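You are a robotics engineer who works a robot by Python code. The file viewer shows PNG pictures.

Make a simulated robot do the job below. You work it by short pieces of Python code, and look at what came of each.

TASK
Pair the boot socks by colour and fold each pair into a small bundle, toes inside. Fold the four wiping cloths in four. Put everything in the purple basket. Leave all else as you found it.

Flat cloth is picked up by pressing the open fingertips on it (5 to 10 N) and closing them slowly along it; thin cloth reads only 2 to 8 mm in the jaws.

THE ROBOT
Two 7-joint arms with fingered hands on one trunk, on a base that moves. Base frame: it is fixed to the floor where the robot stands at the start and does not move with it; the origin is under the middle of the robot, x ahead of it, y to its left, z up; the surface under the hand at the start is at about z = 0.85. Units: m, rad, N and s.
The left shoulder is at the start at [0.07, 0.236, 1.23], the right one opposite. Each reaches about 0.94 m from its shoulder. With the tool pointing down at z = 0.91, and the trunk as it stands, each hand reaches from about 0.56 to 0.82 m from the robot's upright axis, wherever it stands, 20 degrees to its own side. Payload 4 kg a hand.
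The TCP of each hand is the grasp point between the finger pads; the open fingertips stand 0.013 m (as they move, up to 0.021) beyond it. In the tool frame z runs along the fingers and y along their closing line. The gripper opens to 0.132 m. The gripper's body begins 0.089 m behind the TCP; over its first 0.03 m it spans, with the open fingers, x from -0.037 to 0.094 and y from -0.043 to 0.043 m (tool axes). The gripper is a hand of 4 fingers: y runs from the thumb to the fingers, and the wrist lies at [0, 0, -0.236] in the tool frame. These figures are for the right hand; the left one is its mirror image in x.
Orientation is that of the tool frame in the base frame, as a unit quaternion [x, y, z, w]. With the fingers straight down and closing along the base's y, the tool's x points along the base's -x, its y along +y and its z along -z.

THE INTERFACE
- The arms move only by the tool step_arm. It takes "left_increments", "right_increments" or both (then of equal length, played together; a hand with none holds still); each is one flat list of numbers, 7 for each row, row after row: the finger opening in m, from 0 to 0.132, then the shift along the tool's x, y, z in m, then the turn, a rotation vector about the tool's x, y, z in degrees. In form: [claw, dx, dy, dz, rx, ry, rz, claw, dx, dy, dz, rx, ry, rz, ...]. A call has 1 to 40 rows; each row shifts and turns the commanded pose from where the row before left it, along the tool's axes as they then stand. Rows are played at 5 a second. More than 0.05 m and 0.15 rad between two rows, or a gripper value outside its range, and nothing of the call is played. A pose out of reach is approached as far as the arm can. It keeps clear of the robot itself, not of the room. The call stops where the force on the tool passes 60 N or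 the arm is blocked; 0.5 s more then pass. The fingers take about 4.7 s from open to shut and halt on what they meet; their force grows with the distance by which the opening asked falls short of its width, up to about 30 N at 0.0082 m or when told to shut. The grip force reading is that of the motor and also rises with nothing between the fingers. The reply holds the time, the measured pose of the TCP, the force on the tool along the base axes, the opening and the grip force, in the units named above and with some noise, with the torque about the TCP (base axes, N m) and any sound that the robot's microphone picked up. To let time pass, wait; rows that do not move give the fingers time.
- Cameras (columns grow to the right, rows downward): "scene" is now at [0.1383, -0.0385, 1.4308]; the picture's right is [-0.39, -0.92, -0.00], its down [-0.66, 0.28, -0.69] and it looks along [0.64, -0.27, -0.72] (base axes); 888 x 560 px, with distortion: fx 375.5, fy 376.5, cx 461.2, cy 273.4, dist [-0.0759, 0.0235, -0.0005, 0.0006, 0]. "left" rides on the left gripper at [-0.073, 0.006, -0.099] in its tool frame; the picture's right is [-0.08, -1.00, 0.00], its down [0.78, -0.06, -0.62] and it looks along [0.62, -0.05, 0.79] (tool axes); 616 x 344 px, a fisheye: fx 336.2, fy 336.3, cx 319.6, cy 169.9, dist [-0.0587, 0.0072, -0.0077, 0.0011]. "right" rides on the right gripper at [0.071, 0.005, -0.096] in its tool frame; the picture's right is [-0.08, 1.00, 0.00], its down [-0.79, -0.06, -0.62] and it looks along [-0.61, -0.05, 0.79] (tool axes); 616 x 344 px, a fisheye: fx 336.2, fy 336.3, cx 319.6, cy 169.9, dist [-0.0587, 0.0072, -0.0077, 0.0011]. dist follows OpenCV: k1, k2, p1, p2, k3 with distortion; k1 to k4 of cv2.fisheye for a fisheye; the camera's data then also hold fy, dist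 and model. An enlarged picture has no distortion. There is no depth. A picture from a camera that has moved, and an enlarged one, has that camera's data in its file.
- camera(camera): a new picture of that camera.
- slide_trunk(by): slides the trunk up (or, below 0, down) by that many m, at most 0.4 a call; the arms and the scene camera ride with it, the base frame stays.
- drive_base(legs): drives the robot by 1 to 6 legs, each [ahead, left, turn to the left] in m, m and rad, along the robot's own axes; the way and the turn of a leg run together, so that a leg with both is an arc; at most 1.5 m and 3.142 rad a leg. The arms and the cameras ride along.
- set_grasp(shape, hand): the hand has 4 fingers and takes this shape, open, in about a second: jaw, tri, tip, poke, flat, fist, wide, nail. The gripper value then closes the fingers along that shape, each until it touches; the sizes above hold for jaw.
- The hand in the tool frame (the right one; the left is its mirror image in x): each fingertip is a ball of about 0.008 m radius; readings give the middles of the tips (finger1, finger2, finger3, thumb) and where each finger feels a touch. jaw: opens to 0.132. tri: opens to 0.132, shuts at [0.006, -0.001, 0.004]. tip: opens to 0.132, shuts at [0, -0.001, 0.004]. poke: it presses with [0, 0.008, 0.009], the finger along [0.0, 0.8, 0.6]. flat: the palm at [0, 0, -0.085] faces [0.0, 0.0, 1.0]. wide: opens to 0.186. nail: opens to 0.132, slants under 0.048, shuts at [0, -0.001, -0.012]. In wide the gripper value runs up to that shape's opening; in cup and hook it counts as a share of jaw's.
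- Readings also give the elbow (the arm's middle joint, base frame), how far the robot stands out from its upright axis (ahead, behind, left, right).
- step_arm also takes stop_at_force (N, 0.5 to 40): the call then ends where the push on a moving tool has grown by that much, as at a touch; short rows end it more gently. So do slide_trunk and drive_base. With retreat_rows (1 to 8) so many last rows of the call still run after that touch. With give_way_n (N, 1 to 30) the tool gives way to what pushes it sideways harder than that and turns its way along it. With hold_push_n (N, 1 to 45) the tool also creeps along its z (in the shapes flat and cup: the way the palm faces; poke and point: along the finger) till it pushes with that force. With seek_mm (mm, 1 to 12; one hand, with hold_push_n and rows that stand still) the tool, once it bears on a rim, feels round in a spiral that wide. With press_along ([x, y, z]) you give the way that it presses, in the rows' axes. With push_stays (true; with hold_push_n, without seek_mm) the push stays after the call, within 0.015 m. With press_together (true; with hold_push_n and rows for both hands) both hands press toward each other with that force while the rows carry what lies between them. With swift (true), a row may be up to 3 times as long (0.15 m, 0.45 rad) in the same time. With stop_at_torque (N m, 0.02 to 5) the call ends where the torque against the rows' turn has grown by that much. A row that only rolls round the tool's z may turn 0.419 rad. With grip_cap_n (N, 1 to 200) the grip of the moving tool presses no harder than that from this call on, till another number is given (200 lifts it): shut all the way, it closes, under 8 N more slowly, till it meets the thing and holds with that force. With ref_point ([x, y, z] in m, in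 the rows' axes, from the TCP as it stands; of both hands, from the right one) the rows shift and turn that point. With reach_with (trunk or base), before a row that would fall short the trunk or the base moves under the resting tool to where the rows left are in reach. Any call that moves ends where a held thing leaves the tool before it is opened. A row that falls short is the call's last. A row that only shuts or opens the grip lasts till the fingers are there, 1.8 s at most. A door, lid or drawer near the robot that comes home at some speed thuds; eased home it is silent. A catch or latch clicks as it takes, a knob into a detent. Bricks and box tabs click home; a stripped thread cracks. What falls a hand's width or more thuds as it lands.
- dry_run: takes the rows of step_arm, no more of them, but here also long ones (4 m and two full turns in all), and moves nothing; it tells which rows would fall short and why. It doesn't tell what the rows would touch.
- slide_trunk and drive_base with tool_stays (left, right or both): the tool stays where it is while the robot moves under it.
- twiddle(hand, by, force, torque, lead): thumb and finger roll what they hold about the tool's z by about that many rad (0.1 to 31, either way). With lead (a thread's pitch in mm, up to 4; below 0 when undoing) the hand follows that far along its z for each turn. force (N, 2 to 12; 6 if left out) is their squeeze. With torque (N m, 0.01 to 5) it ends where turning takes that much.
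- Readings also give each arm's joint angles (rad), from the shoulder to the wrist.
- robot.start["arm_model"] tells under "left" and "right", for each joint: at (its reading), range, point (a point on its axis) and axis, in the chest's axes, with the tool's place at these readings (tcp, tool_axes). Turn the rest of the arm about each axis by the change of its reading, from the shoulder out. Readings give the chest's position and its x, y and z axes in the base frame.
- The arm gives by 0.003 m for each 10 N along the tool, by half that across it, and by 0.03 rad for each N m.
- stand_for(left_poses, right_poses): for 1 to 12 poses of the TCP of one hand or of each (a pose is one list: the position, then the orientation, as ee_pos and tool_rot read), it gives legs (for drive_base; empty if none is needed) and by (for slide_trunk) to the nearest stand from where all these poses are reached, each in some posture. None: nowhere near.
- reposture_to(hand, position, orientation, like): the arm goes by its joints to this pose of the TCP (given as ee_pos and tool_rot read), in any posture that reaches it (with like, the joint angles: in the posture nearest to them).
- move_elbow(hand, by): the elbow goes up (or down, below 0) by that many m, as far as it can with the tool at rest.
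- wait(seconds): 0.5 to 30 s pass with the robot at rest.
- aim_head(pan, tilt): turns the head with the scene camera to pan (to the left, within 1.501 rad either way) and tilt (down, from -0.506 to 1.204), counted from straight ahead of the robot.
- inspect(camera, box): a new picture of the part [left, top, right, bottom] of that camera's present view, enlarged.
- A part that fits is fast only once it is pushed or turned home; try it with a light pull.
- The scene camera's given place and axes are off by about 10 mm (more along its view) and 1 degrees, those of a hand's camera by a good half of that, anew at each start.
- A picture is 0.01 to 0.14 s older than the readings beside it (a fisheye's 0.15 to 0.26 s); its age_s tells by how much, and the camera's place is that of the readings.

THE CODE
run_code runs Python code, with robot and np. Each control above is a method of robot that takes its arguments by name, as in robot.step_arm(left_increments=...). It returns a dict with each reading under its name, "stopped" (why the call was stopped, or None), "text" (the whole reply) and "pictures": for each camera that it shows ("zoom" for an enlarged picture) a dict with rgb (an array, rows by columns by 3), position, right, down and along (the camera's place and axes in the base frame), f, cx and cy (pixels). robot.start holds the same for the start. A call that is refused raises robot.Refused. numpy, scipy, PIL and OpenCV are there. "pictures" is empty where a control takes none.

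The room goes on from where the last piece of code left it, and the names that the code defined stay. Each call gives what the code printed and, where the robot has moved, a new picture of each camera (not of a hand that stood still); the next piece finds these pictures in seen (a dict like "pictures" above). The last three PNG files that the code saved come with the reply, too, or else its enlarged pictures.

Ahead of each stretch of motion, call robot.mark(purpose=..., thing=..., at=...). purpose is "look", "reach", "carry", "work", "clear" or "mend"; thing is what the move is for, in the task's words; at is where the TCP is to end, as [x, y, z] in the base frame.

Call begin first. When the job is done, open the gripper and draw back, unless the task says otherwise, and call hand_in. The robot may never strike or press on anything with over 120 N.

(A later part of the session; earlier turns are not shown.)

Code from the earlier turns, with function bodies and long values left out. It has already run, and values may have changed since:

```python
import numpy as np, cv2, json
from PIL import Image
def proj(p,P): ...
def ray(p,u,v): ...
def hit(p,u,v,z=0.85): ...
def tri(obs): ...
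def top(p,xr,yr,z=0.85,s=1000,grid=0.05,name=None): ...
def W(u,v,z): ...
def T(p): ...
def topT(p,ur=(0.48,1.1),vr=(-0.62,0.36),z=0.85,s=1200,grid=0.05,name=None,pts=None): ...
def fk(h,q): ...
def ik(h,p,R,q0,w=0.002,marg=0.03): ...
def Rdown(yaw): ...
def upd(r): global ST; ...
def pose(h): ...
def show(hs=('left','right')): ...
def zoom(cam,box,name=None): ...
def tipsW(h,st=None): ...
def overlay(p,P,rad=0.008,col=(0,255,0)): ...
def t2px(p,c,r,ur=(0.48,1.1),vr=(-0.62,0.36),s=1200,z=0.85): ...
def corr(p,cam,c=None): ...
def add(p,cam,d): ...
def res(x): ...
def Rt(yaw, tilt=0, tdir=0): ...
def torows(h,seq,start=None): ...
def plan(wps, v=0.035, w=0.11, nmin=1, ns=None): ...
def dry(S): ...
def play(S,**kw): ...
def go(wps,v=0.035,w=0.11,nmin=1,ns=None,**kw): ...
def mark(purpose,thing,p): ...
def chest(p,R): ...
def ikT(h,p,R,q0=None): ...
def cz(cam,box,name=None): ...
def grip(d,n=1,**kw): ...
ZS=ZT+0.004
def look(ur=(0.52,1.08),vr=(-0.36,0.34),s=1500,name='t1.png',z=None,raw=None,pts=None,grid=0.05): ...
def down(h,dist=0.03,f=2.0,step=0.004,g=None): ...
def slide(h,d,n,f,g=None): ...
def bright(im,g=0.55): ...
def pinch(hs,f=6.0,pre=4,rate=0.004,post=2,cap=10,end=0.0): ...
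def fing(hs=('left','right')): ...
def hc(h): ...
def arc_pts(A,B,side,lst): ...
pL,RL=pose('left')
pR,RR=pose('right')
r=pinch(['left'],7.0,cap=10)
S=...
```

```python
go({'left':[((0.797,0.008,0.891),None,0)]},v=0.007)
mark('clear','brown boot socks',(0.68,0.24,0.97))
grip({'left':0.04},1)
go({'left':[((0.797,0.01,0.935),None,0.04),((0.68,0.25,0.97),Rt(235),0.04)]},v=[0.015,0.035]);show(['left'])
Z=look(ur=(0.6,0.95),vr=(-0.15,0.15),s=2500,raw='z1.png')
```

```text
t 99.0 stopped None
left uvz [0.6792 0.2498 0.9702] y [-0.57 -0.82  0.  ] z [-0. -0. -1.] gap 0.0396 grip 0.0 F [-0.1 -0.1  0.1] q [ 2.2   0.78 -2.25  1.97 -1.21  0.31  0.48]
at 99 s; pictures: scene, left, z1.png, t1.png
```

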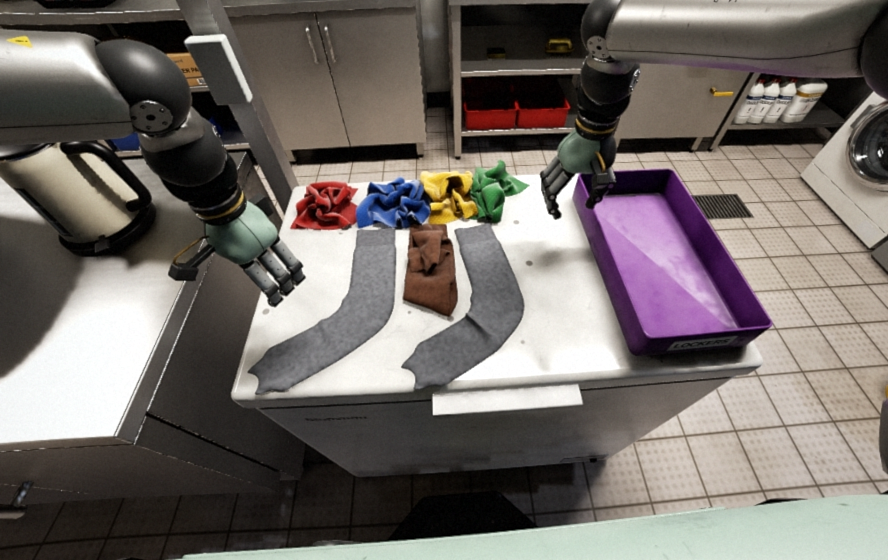

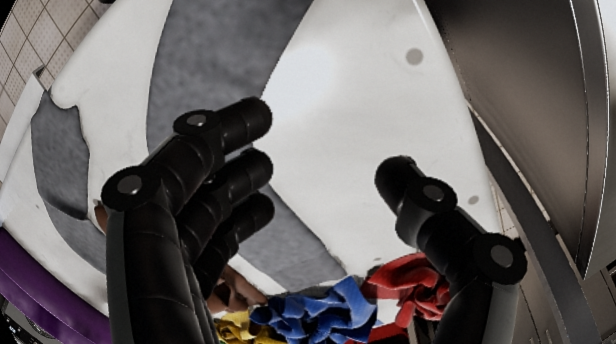

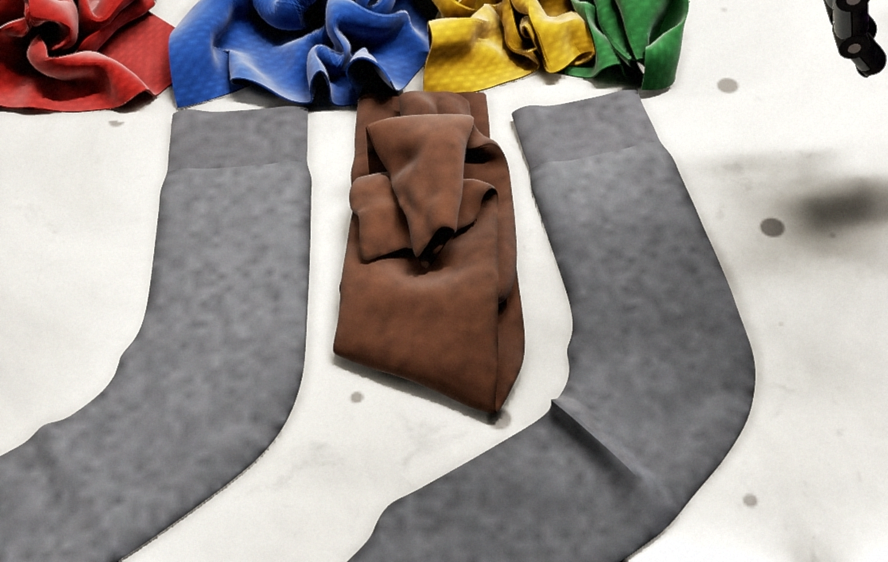

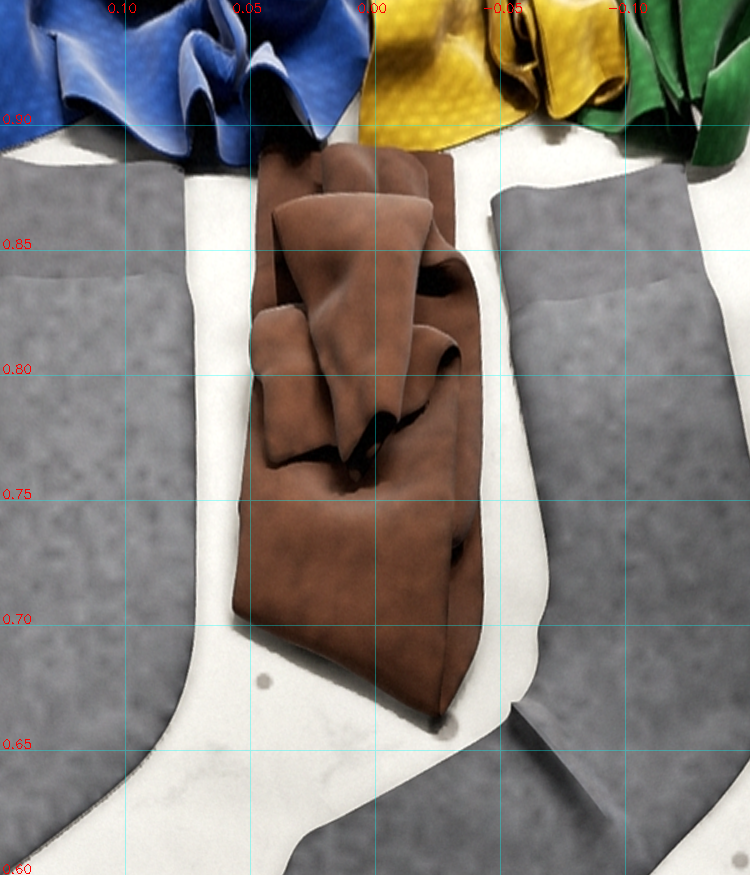

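```python
mark('reach','brown boot socks',(0.866,0.007,0.87))
S=plan({'right':[((0.855,-0.04,0.945),Rt(90,4,0),0.054),((0.866,0.007,0.905),None,0.054),((0.866,0.007,0.876),None,0.054)]},v=[0.035,0.02,0.01])
print(dry(S));play(S);show(['right'])
topT(hc('right'),(0.76,1.0),(-0.12,0.14),ZS,2500,name='t1.png',pts=[T(x) for x in tipsW('right')])
```

```text
every row is in reach
right fingertips at the last pose, as now bent (base frame): [[0.806, -0.251, 0.869], [0.828, -0.26, 0.871], [0.849, -0.267, 0.872], [0.804, -0.323, 0.873]]
t 102.2 stopped None
right uvz [0.8668 0.0084 0.8761] y [ 0.  1. -0.] z [ 0.07 -0.   -1.  ] gap 0.0531 grip 0.1 F [ 0.2 -0.2  0.2] q [ 1.67 -0.28 -2.28  0.6  -1.14  0.58  1.02]
at 102 s; pictures: scene, right, t1.png
```

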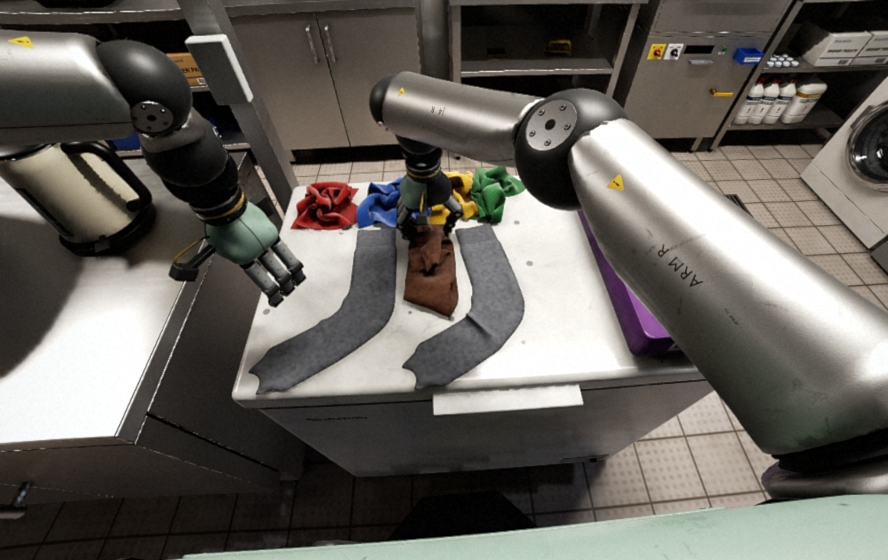

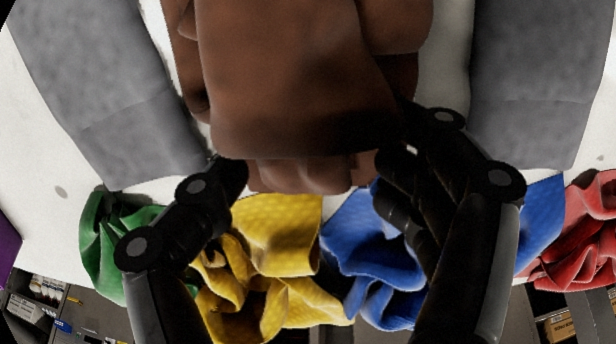

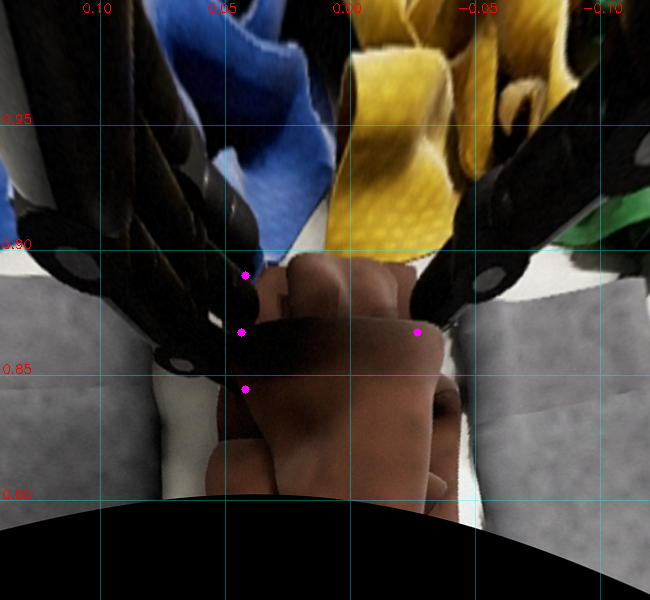

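```python
go({'right':[((0.860,0.007,0.873),None,0.054)]},nmin=2)
r=pinch(['right'],7.0,cap=12);show(['right']);fing(['right'])
mark('work','brown boot socks',(0.70,0.007,0.905))
if not r['stopped']:
    go({'right':[((0.858,0.007,0.888),None,0),((0.84,0.007,0.925),Rt(90,8,0),0)]},v=[0.008,0.014]);fing(['right'])
Z=cz('scene',[350,170,530,340],'z1.png')
```

```text
t 109.2 stopped None
right uvz [0.859  0.0063 0.8675] y [0. 1. 0.] z [ 0.07  0.   -1.  ] gap 0.0111 grip 12.6 F [-0.4  1.   7.9] q [ 1.66 -0.23 -2.22  0.68 -1.13  0.51  1.03]
right tips [[23.1, 10.0, 3.5], [-0.1, 13.0, 4.2], [-23.6, 9.0, 4.3], [0.6, -8.7, 1.3]] gap 0.0111 grip 12.6
right tips [[22.7, 7.1, 2.7], [0.0, 13.0, 6.2], [-23.1, 6.7, 2.1], [0.2, -8.1, 1.0]] gap 0.0078 grip 11.9
at 112 s; pictures: scene, right, z1.png
```

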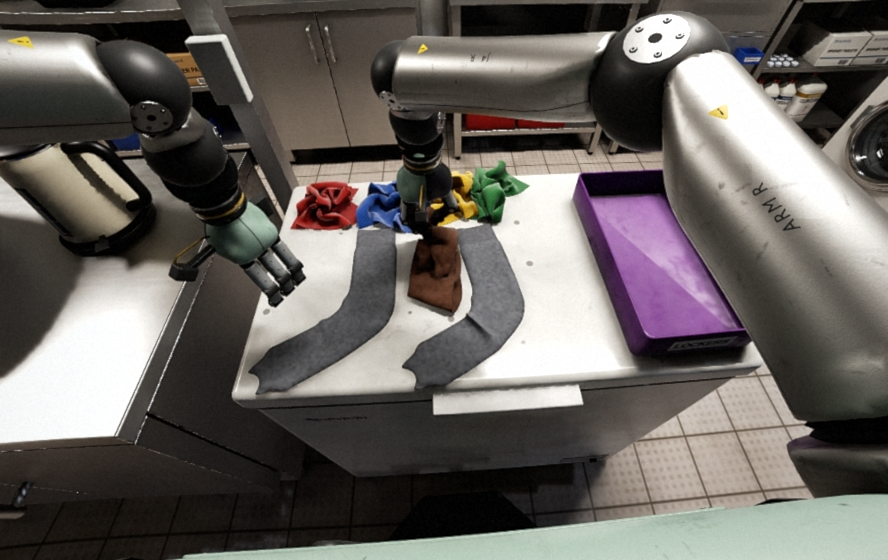

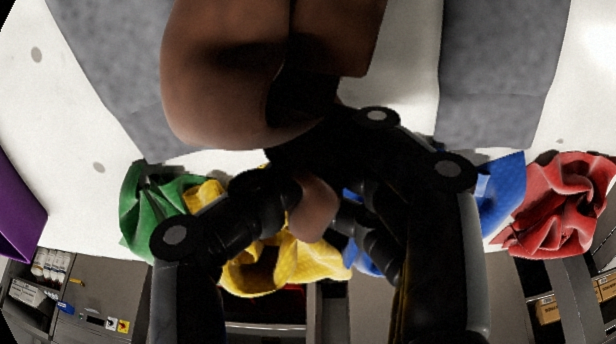

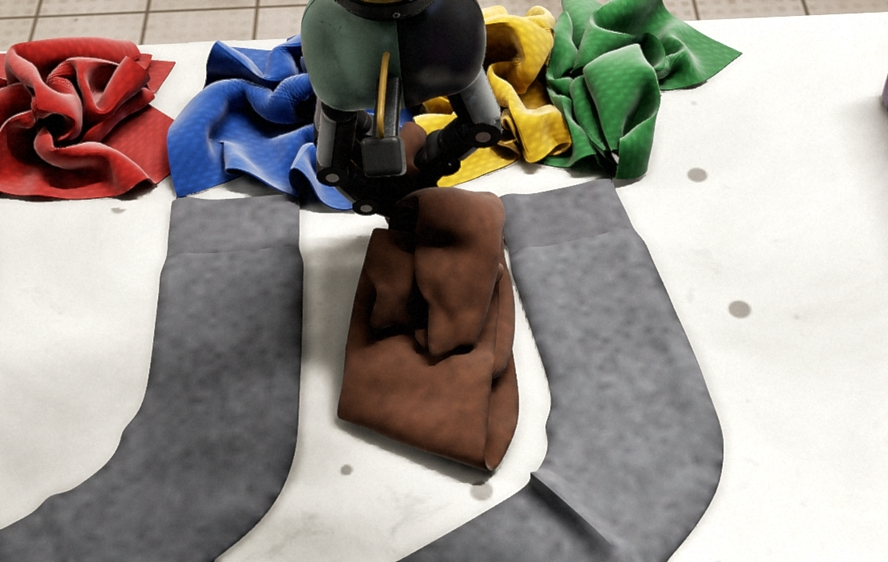

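```python
S=plan({'right':[((0.81,0.004,0.953),Rt(90,14,0),0),((0.768,0.002,0.958),Rt(90,22,0),0),((0.728,0.001,0.94),Rt(90,29,0),0),((0.705,0.001,0.912),Rt(90,33,0),0)]},v=0.013)
print(dry(S));play(S);show(['right']);fing(['right'])
Z=cz('scene',[350,190,530,360],'z1.png')
a=cz('left',[40,60,340,344]);Image.fromarray(bright(a['rgb'],0.7)).save('z2.png')
```

```text
every row is in reach
right fingertips at the last pose, as now bent (base frame): [[0.649, -0.228, 0.897], [0.671, -0.23, 0.907], [0.685, -0.241, 0.922], [0.661, -0.248, 0.911]]
t 119.5 stopped None
right uvz [0.7046 0.0012 0.911 ] y [-0.  1. -0.] z [ 0.55 -0.   -0.84] gap 0.0078 grip 11.8 F [-0.2 -0.2 -0.1] q [ 1.86  0.02 -2.01  1.96 -1.27 -0.44  1.95]
right tips [[22.7, 7.1, 2.7], [0.0, 13.0, 6.2], [-23.1, 6.7, 2.1], [0.2, -8.1, 1.0]] gap 0.0078 grip 11.8
at 121 s; pictures: scene, right, z1.png, z2.png
```

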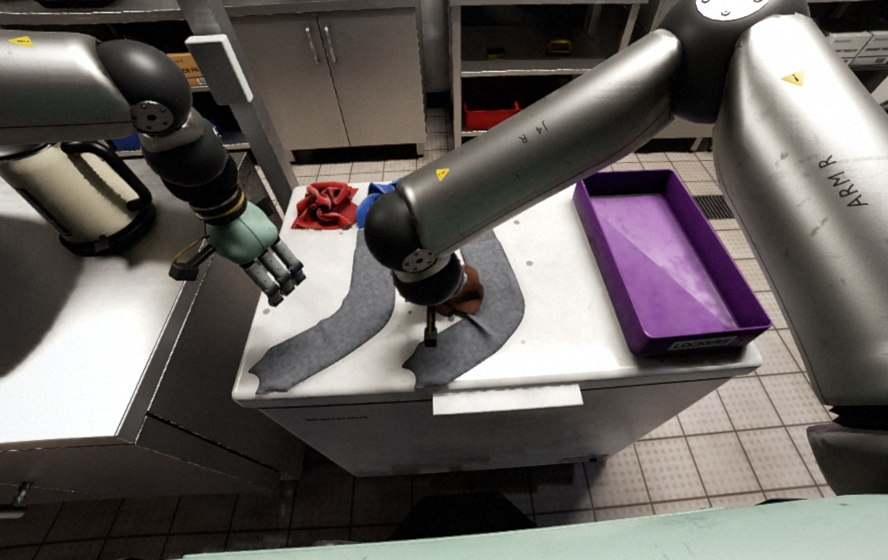

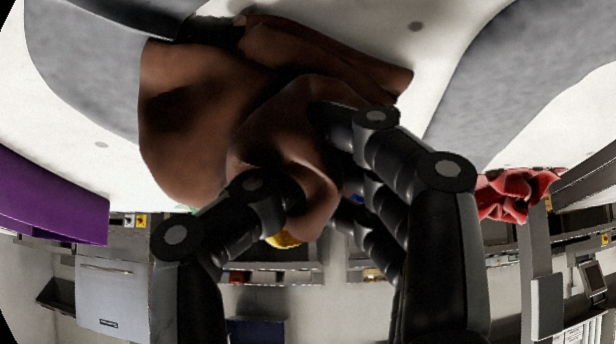

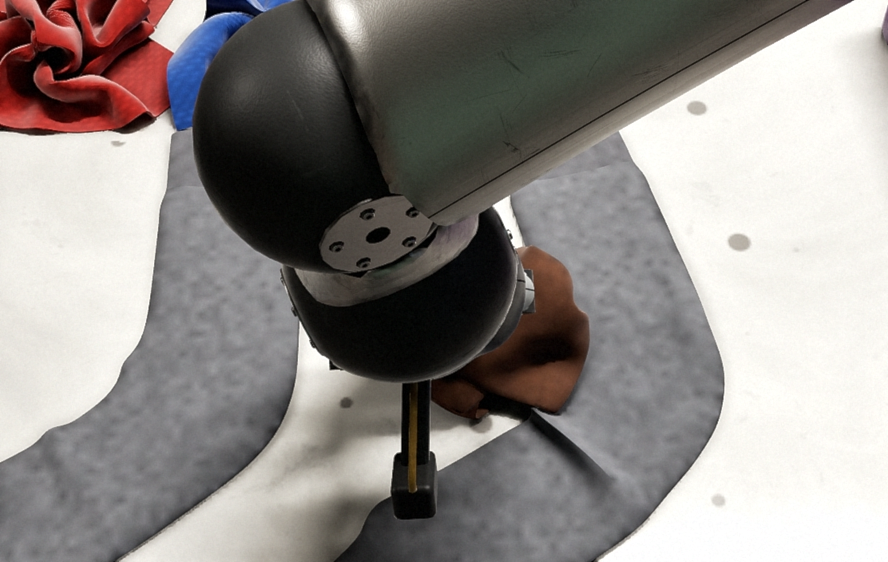

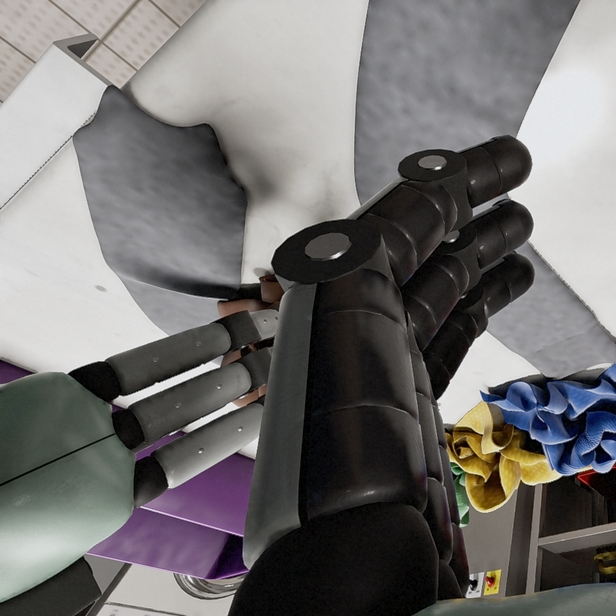

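```python
go({'right':[((0.700,-0.004,0.899),None,0)]},v=0.007)
mark('clear','brown boot socks',(0.72,-0.2,0.98))
grip({'right':0.036},1)
go({'right':[((0.685,-0.004,0.94),Rt(90,28,0),0.036),((0.72,-0.22,0.98),Rt(90),0.07)]},v=[0.015,0.035]);show(['right'])
Z=look(ur=(0.6,0.86),vr=(-0.15,0.12),s=3000,raw='z1.png',z=0.865)
```

```text
t 131.3 stopped None
right uvz [ 0.7195 -0.2214  0.9792] y [0. 1. 0.] z [ 0.  0. -1.] gap 0.0687 grip 0.1 F [ 0.1  0.  -0.1] q [ 2.08  0.62 -2.1   1.82 -1.25  0.34  1.16]
at 131 s; pictures: scene, right, z1.png, t1.png
```

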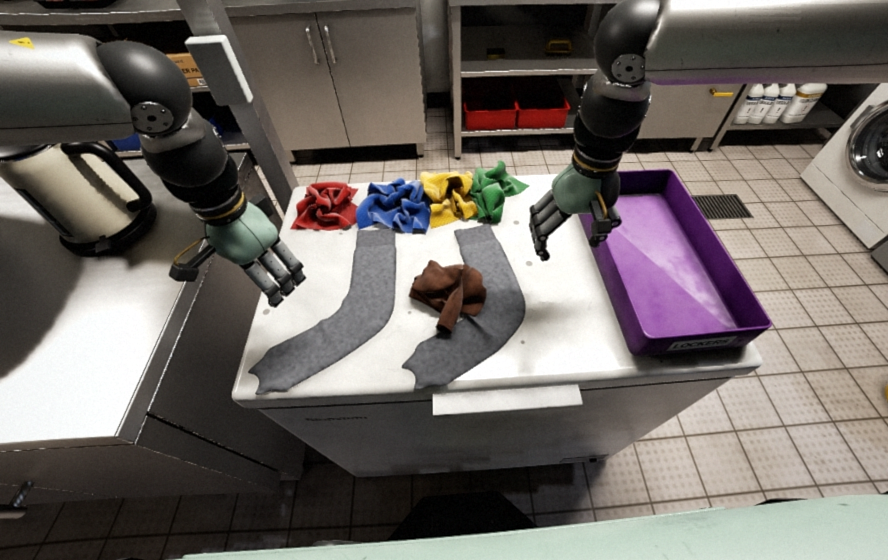

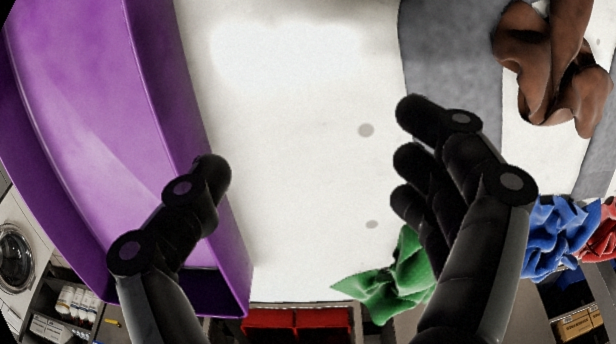

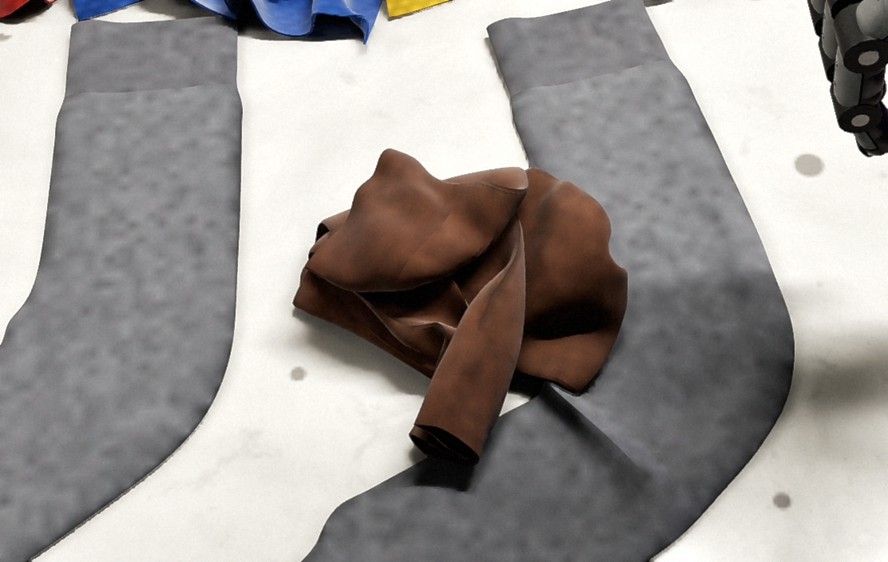

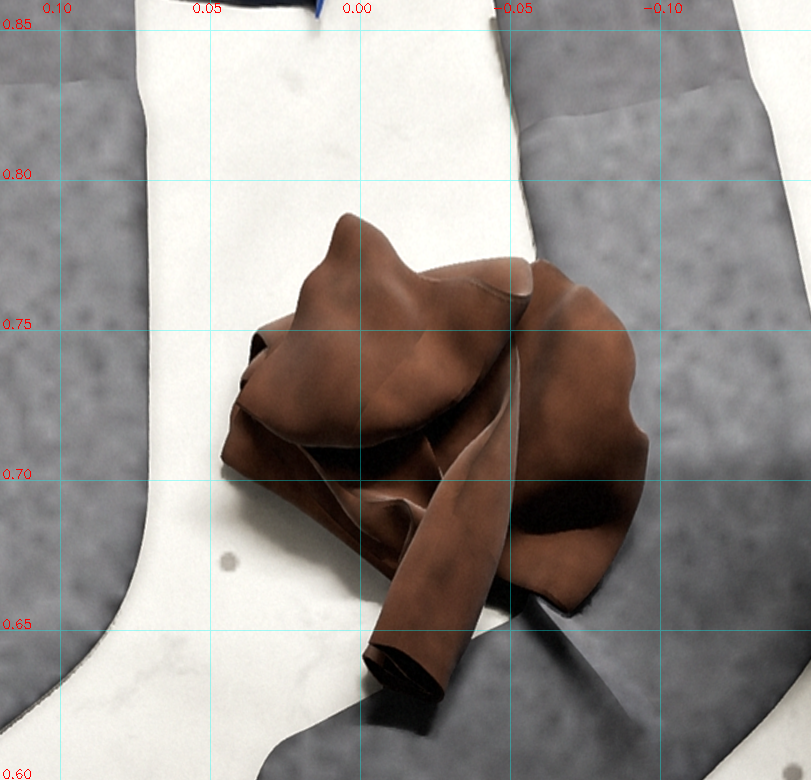

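```python
ZA=cz('scene',[398,250,500,342]);Image.fromarray(bright(ZA['rgb'],0.65)).save('z1.png')
ZB=cz('right',[460,0,616,160]);Image.fromarray(bright(ZB['rgb'],0.65)).save('z2.png')
print(ZA['rgb'].shape,ZB['rgb'].shape)
```

```text
(562, 888, 3) (616, 616, 3)
at 131 s; pictures: z1.png, z2.png
```

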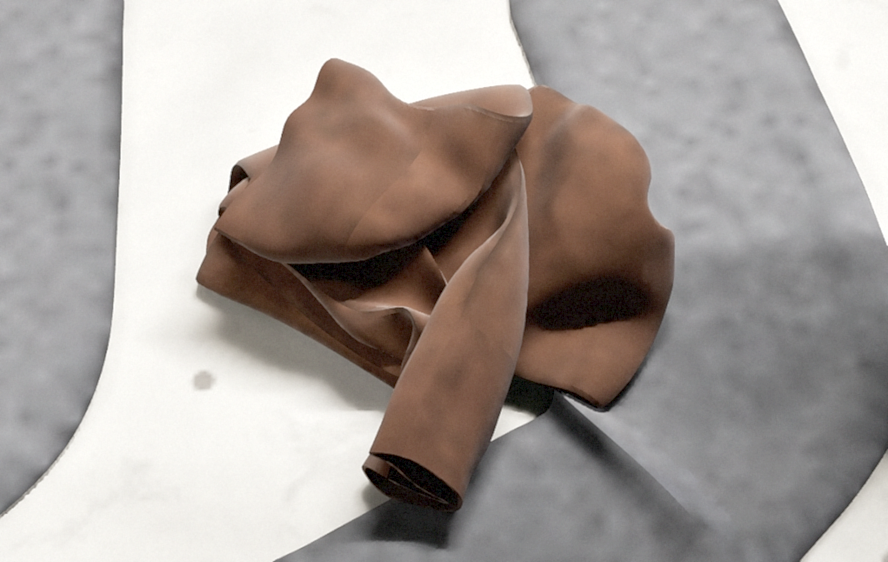

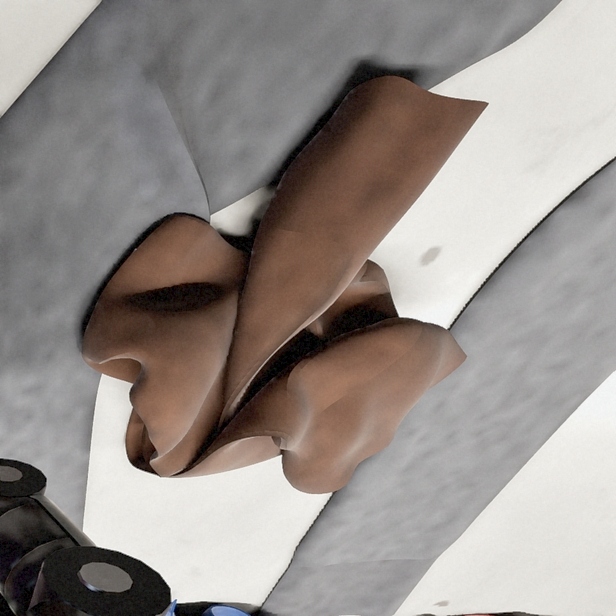

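```python
for n,a,b in [('tube L',(364,466),(487,102)),('tube R',(462,508),(385,77)),('peak',(333,60),(312,490)),('cuffL',(217,233),(465,357)),('fold R',(530,112),(255,400)),('loop near',(605,408),(185,213)),('loop side',(674,235),(82,350)),('loop far',(540,86),(135,468)),('crease L',(197,282),(398,310))]:
    X,e=tri([(ZA,*a),(ZB,*b)]);print(n,T(X).round(3),np.round(e,4))
```

```text
tube L [ 0.633 -0.001  0.886] [0.0028 0.0028]
tube R [ 0.624 -0.026  0.875] [0.0033 0.0033]
peak [0.755 0.002 0.906] [0.0007 0.0007]
cuffL [0.706 0.038 0.895] [0.0027 0.0027]
fold R [ 0.712 -0.054  0.924] [0.0046 0.0046]
loop near [ 0.656 -0.068  0.87 ] [0.0033 0.0033]
loop side [ 0.701 -0.094  0.882] [0.0009 0.0009]
loop far [ 0.753 -0.059  0.888] [0.0016 0.0016]
crease L [0.704 0.045 0.862] [0.0041 0.0041]
at 131 s; pictures: none, as the robot has not moved
```

```python
mark('mend','brown boot socks',(0.729,0.016,0.898))
S=plan({'left':[((0.725,0.05,0.955),Rt(234),0.032),((0.729,0.017,0.925),None,0.032),((0.729,0.016,0.898),None,0.032)]},v=[0.035,0.02,0.008])
play(S);show(['left'])
a=hc('left');Image.fromarray(cv2.resize(bright(a['rgb'],0.6),None,fx=1.6,fy=1.6)).save('z1.png')
```

```text
t 134.2 stopped None
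left uvz [0.7279 0.0147 0.8986] y [-0.59 -0.81  0.  ] z [-0. -0. -1.] gap 0.033 grip 0.1 F [0.  0.2 0.9] q [ 1.89  0.16 -2.1   1.58 -1.1   0.31  0.76]
at 135 s; pictures: scene, left, z1.png
```

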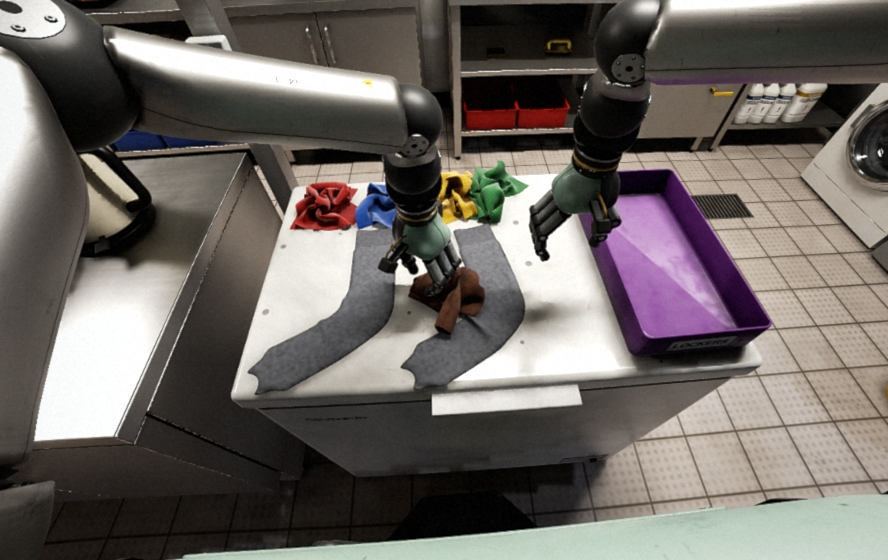

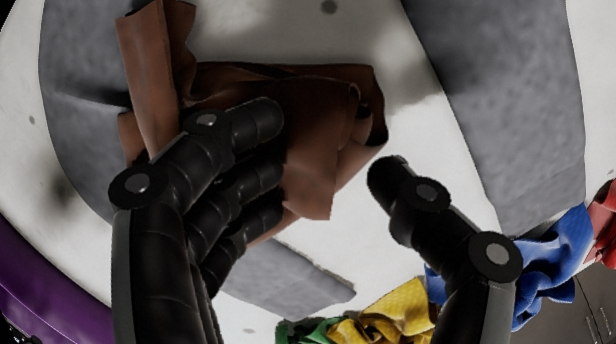

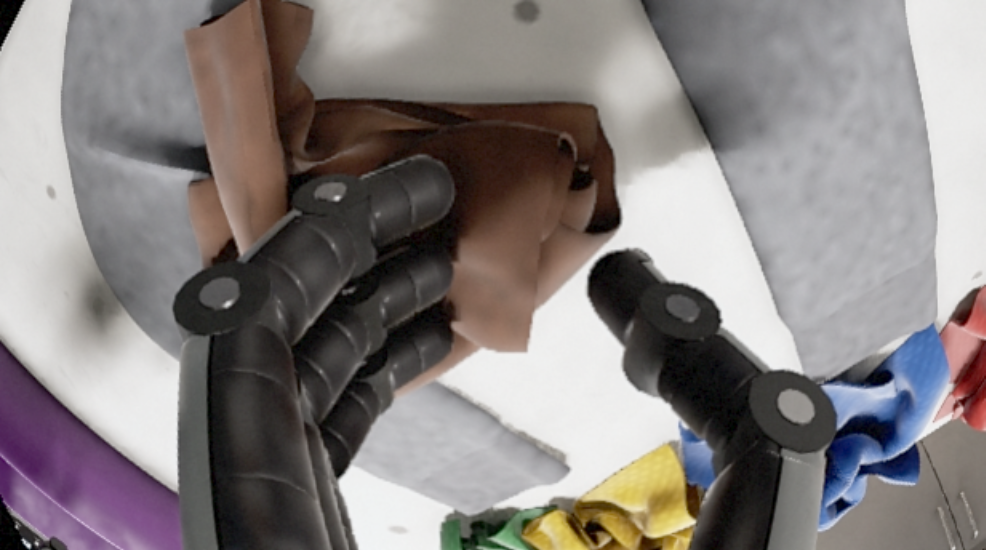

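```python
def shut(hs,cap=10,n=2):
    return grip({h:0.0 for h in hs},n,grip_cap_n=cap)
go({'left':[((0.728,0.015,0.894),None,0.0)]},nmin=7,grip_cap_n=10);shut(['left'],10,1);fing(['left'])
mark('mend','brown boot socks',(0.868,0.02,0.885))
go({'left':[((0.732,0.016,0.91),None,0),((0.765,0.018,0.94),Rt(240),0)]},v=[0.008,0.014]);fing(['left'])
Z=cz('scene',[350,190,530,360],'z1.png')
```

```text
left tips [[-23.4, -4.4, 3.1], [0.6, 6.2, 8.3], [22.8, -4.4, 2.5], [0.1, -5.7, 2.3]] gap 0.0 grip 10.3
left tips [[-22.8, 3.3, 4.1], [0.2, 7.4, 6.5], [23.5, 3.2, 4.7], [0.1, -8.4, 4.2]] gap 0.0 grip 2.9
at 143 s; pictures: scene, left, z1.png
```

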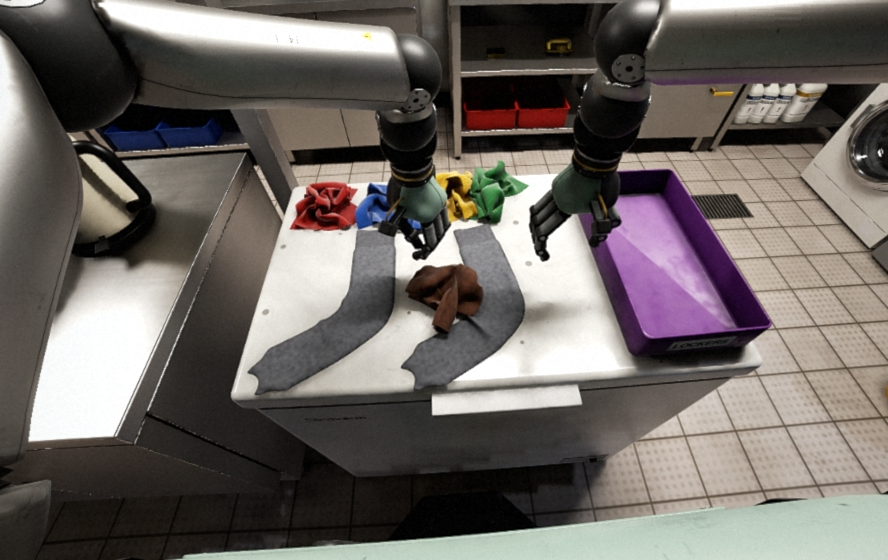

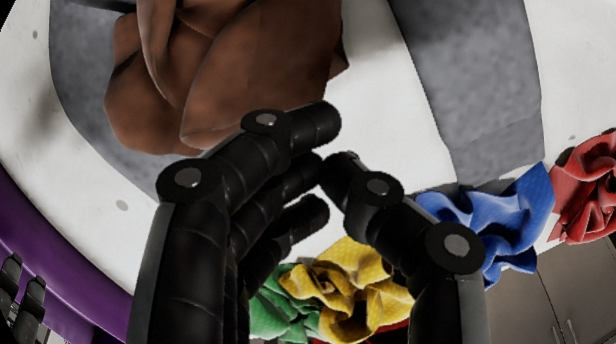

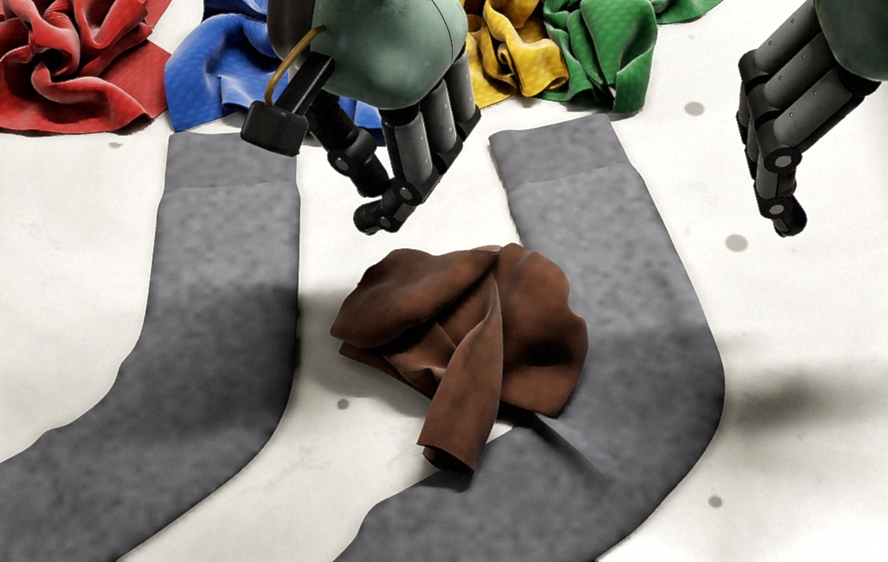

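```python
ZA=cz('scene',[395,250,497,342]);Image.fromarray(bright(ZA['rgb'],0.65)).save('z1.png')
ZB=cz('left',[90,0,380,180]);Image.fromarray(bright(ZB['rgb'],0.6)).save('z2.png')
```

```text
at 145 s; pictures: z1.png, z2.png
```

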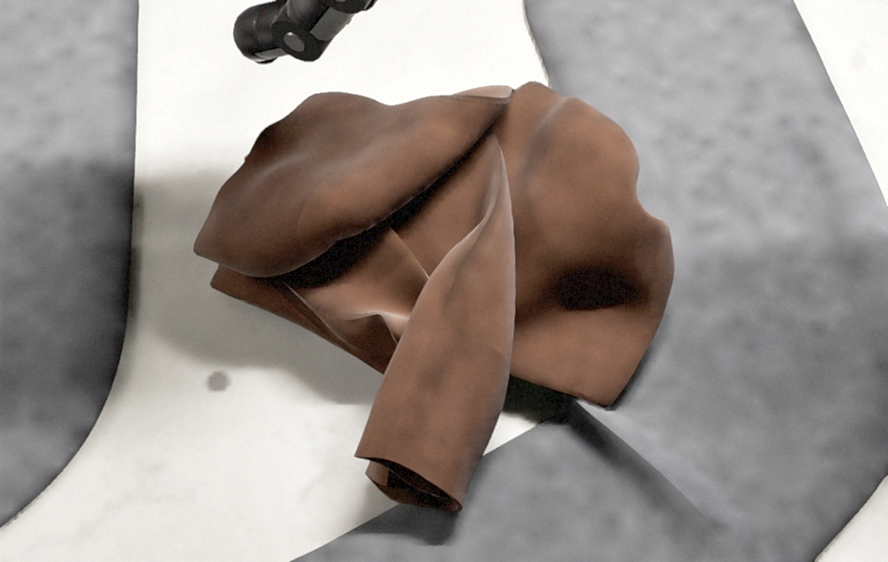

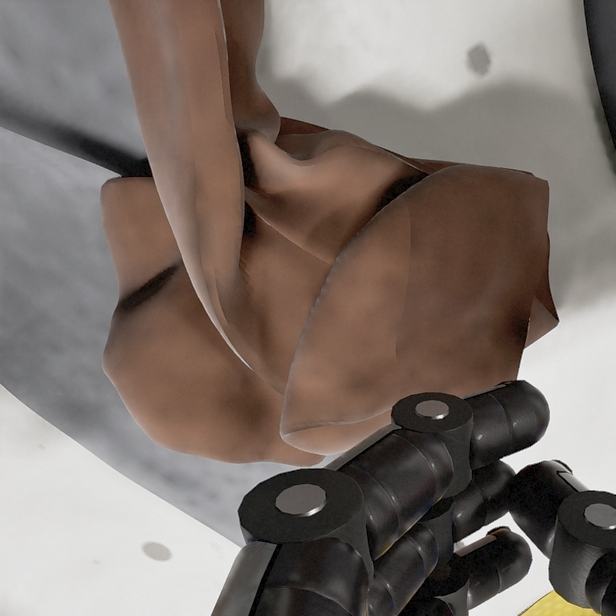

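```python
X,e=tri([(ZA,194,249),(ZB,548,180)]);c1=T(X);print(c1.round(3),e)
for z in [0.875,0.885]: print(T(hit(ZB,522,370,z)).round(3),T(hit(ZA,258,135,z)).round(3))
tgt=np.array([0.722,0.029,0.882])
Rr=Rt(240,32,240)
mark('mend','brown boot socks',tgt)
S=plan({'left':[(tgt+[0.02,0.03,0.045],Rt(240,20,240),0.036),(tgt+[0.004,0.007,0.012],Rr,0.036),(tgt,Rr,0.036)]},v=[0.02,0.012,0.006],ns=[6,3,2])
print(dry(S));play(S);show(['left']);print([T(x).round(3) for x in tipsW('left')])
a=hc('left');Image.fromarray(cv2.resize(bright(a['rgb'],0.6),None,fx=1.6,fy=1.6)).save('z1.png')
Z=cz('scene',[370,230,500,350],'z2.png')
```

```text
[0.714 0.051 0.873] [0.0010919762327529158, 0.0010919762327529265]
[0.761 0.022 0.875] [0.753 0.031 0.875]
[0.757 0.024 0.885] [0.745 0.03  0.885]
every row is in reach
left fingertips at the last pose, as now bent (base frame): [[0.67, -0.205, 0.88], [0.681, -0.227, 0.881], [0.7, -0.241, 0.88], [0.691, -0.218, 0.876]]
t 149.2 stopped None
left uvz [0.7224 0.0296 0.8817] y [-0.42 -0.74  0.53] z [-0.26 -0.46 -0.85] gap 0.0363 grip 0.1 F [0.2 0.4 0.6] q [ 1.69  0.46 -2.    1.46 -0.9   0.62  0.58]
[array([0.691, 0.02 , 0.892]), array([0.71 , 0.007, 0.891]), array([ 0.73 , -0.003,  0.891]), array([0.733, 0.048, 0.864])]
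at 150 s; pictures: scene, left, z1.png, z2.png
```

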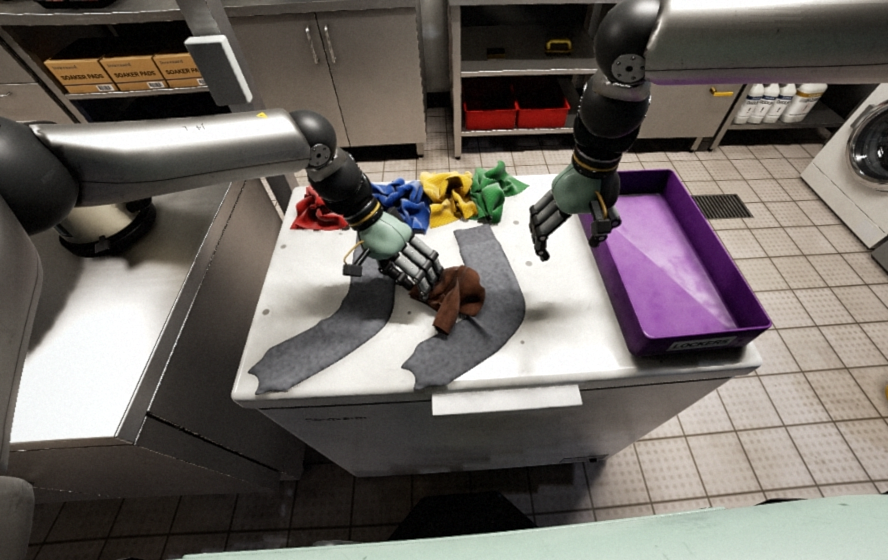

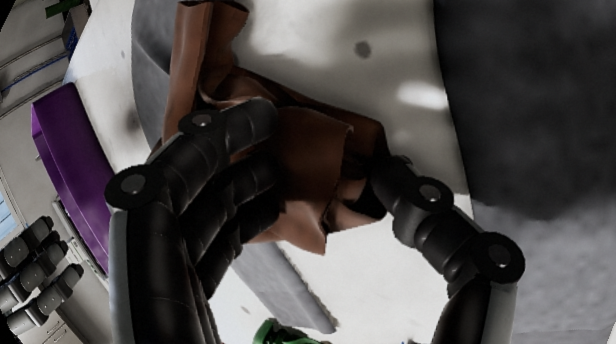

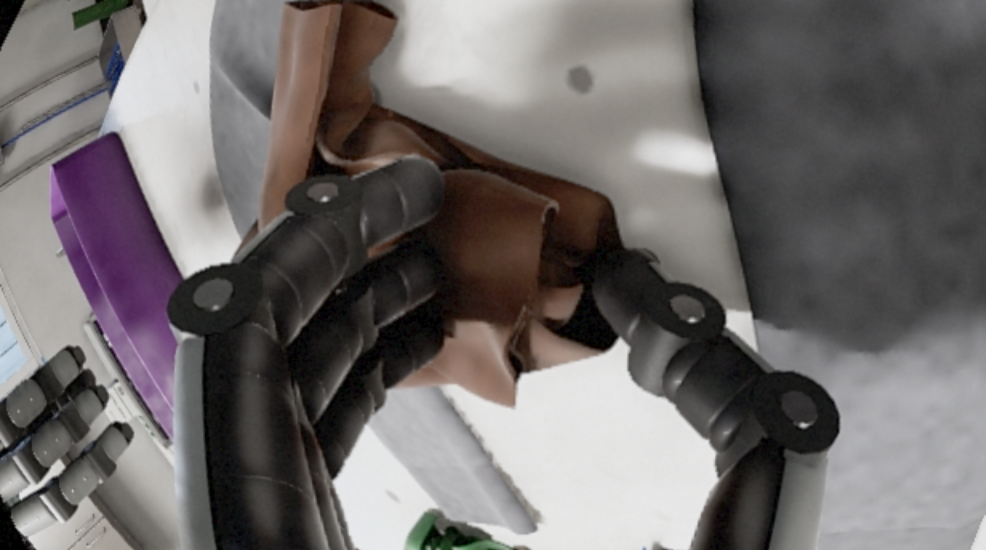

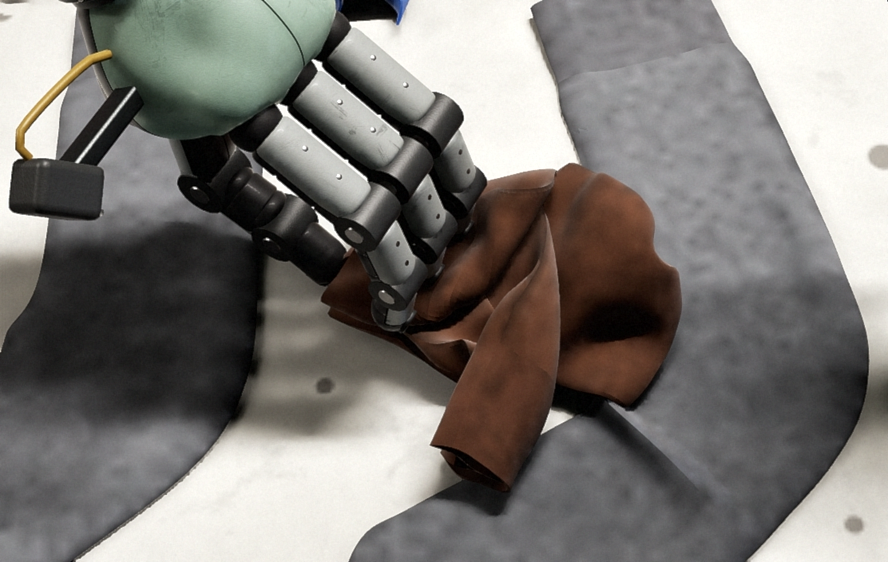

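```python
go({'left':[((0.7215,0.028,0.887),None,0.0)]},nmin=4,grip_cap_n=10);shut(['left'],10,1);fing(['left'])
mark('mend','brown boot socks',(0.868,0.01,0.885))
go({'left':[((0.726,0.028,0.90),None,0),((0.76,0.02,0.93),Rt(225,30,215),0)]},v=[0.008,0.014]);fing(['left'])
Z=cz('scene',[350,190,530,360],'z1.png')
```

```text
left tips [[-23.0, 0.6, 6.8], [-0.2, 10.9, 7.0], [22.9, 5.0, 5.3], [0.5, -9.4, 4.3]] gap 0.0 grip 4.6
left tips [[-22.9, -4.8, 2.6], [0.3, 13.1, 7.7], [23.3, 1.5, 3.5], [0.4, -5.6, 4.1]] gap 0.0 grip 10.8
at 155 s; pictures: scene, left, z1.png
```

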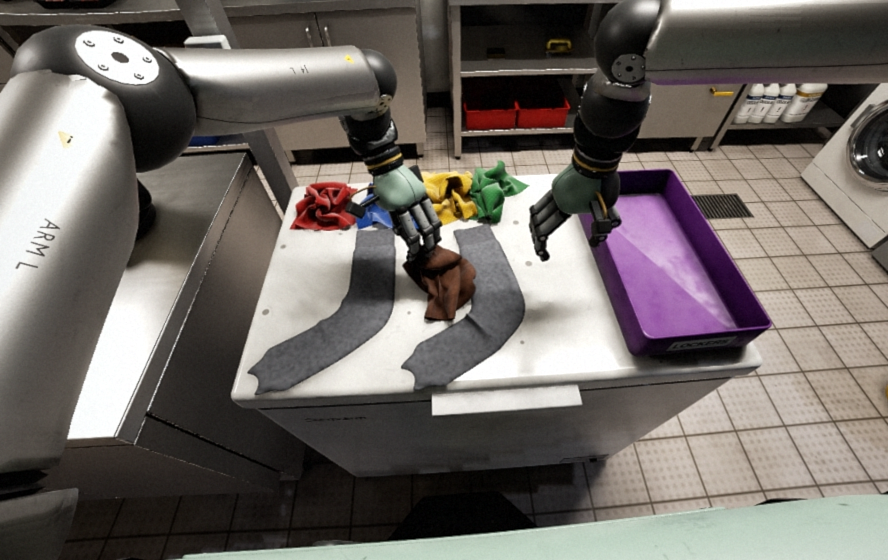

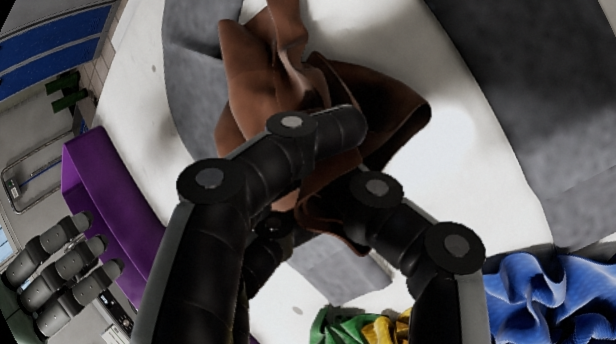

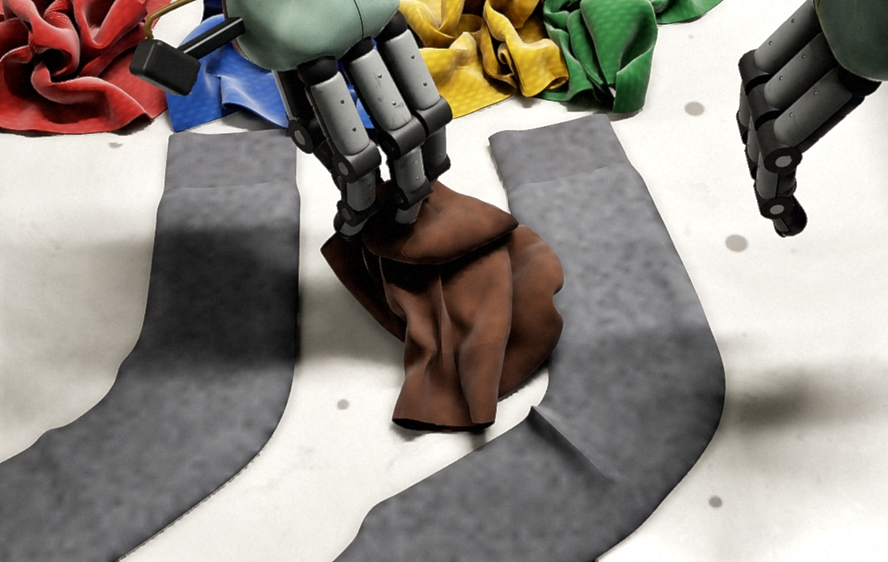

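```python
mark('mend','brown boot socks',(0.80,0.04,0.99))
go({'left':[((0.775,0.025,0.96),Rt(225,25,215),0),((0.80,0.035,0.99),Rt(225,20,215),0)],'right':[((0.70,-0.20,0.97),Rt(125),0.034),((0.68,-0.17,0.96),Rt(160),0.034)]},v=0.015,w=0.14);fing(['left'])
ZA=cz('scene',[350,180,530,350]);Image.fromarray(bright(ZA['rgb'],0.7)).save('z1.png')
```

```text
left tips [[-22.9, -4.8, 2.6], [0.3, 13.1, 7.7], [23.3, 1.5, 3.5], [0.4, -5.6, 4.1]] gap 0.0 grip 10.1
at 158 s; pictures: scene, right, left, z1.png
```

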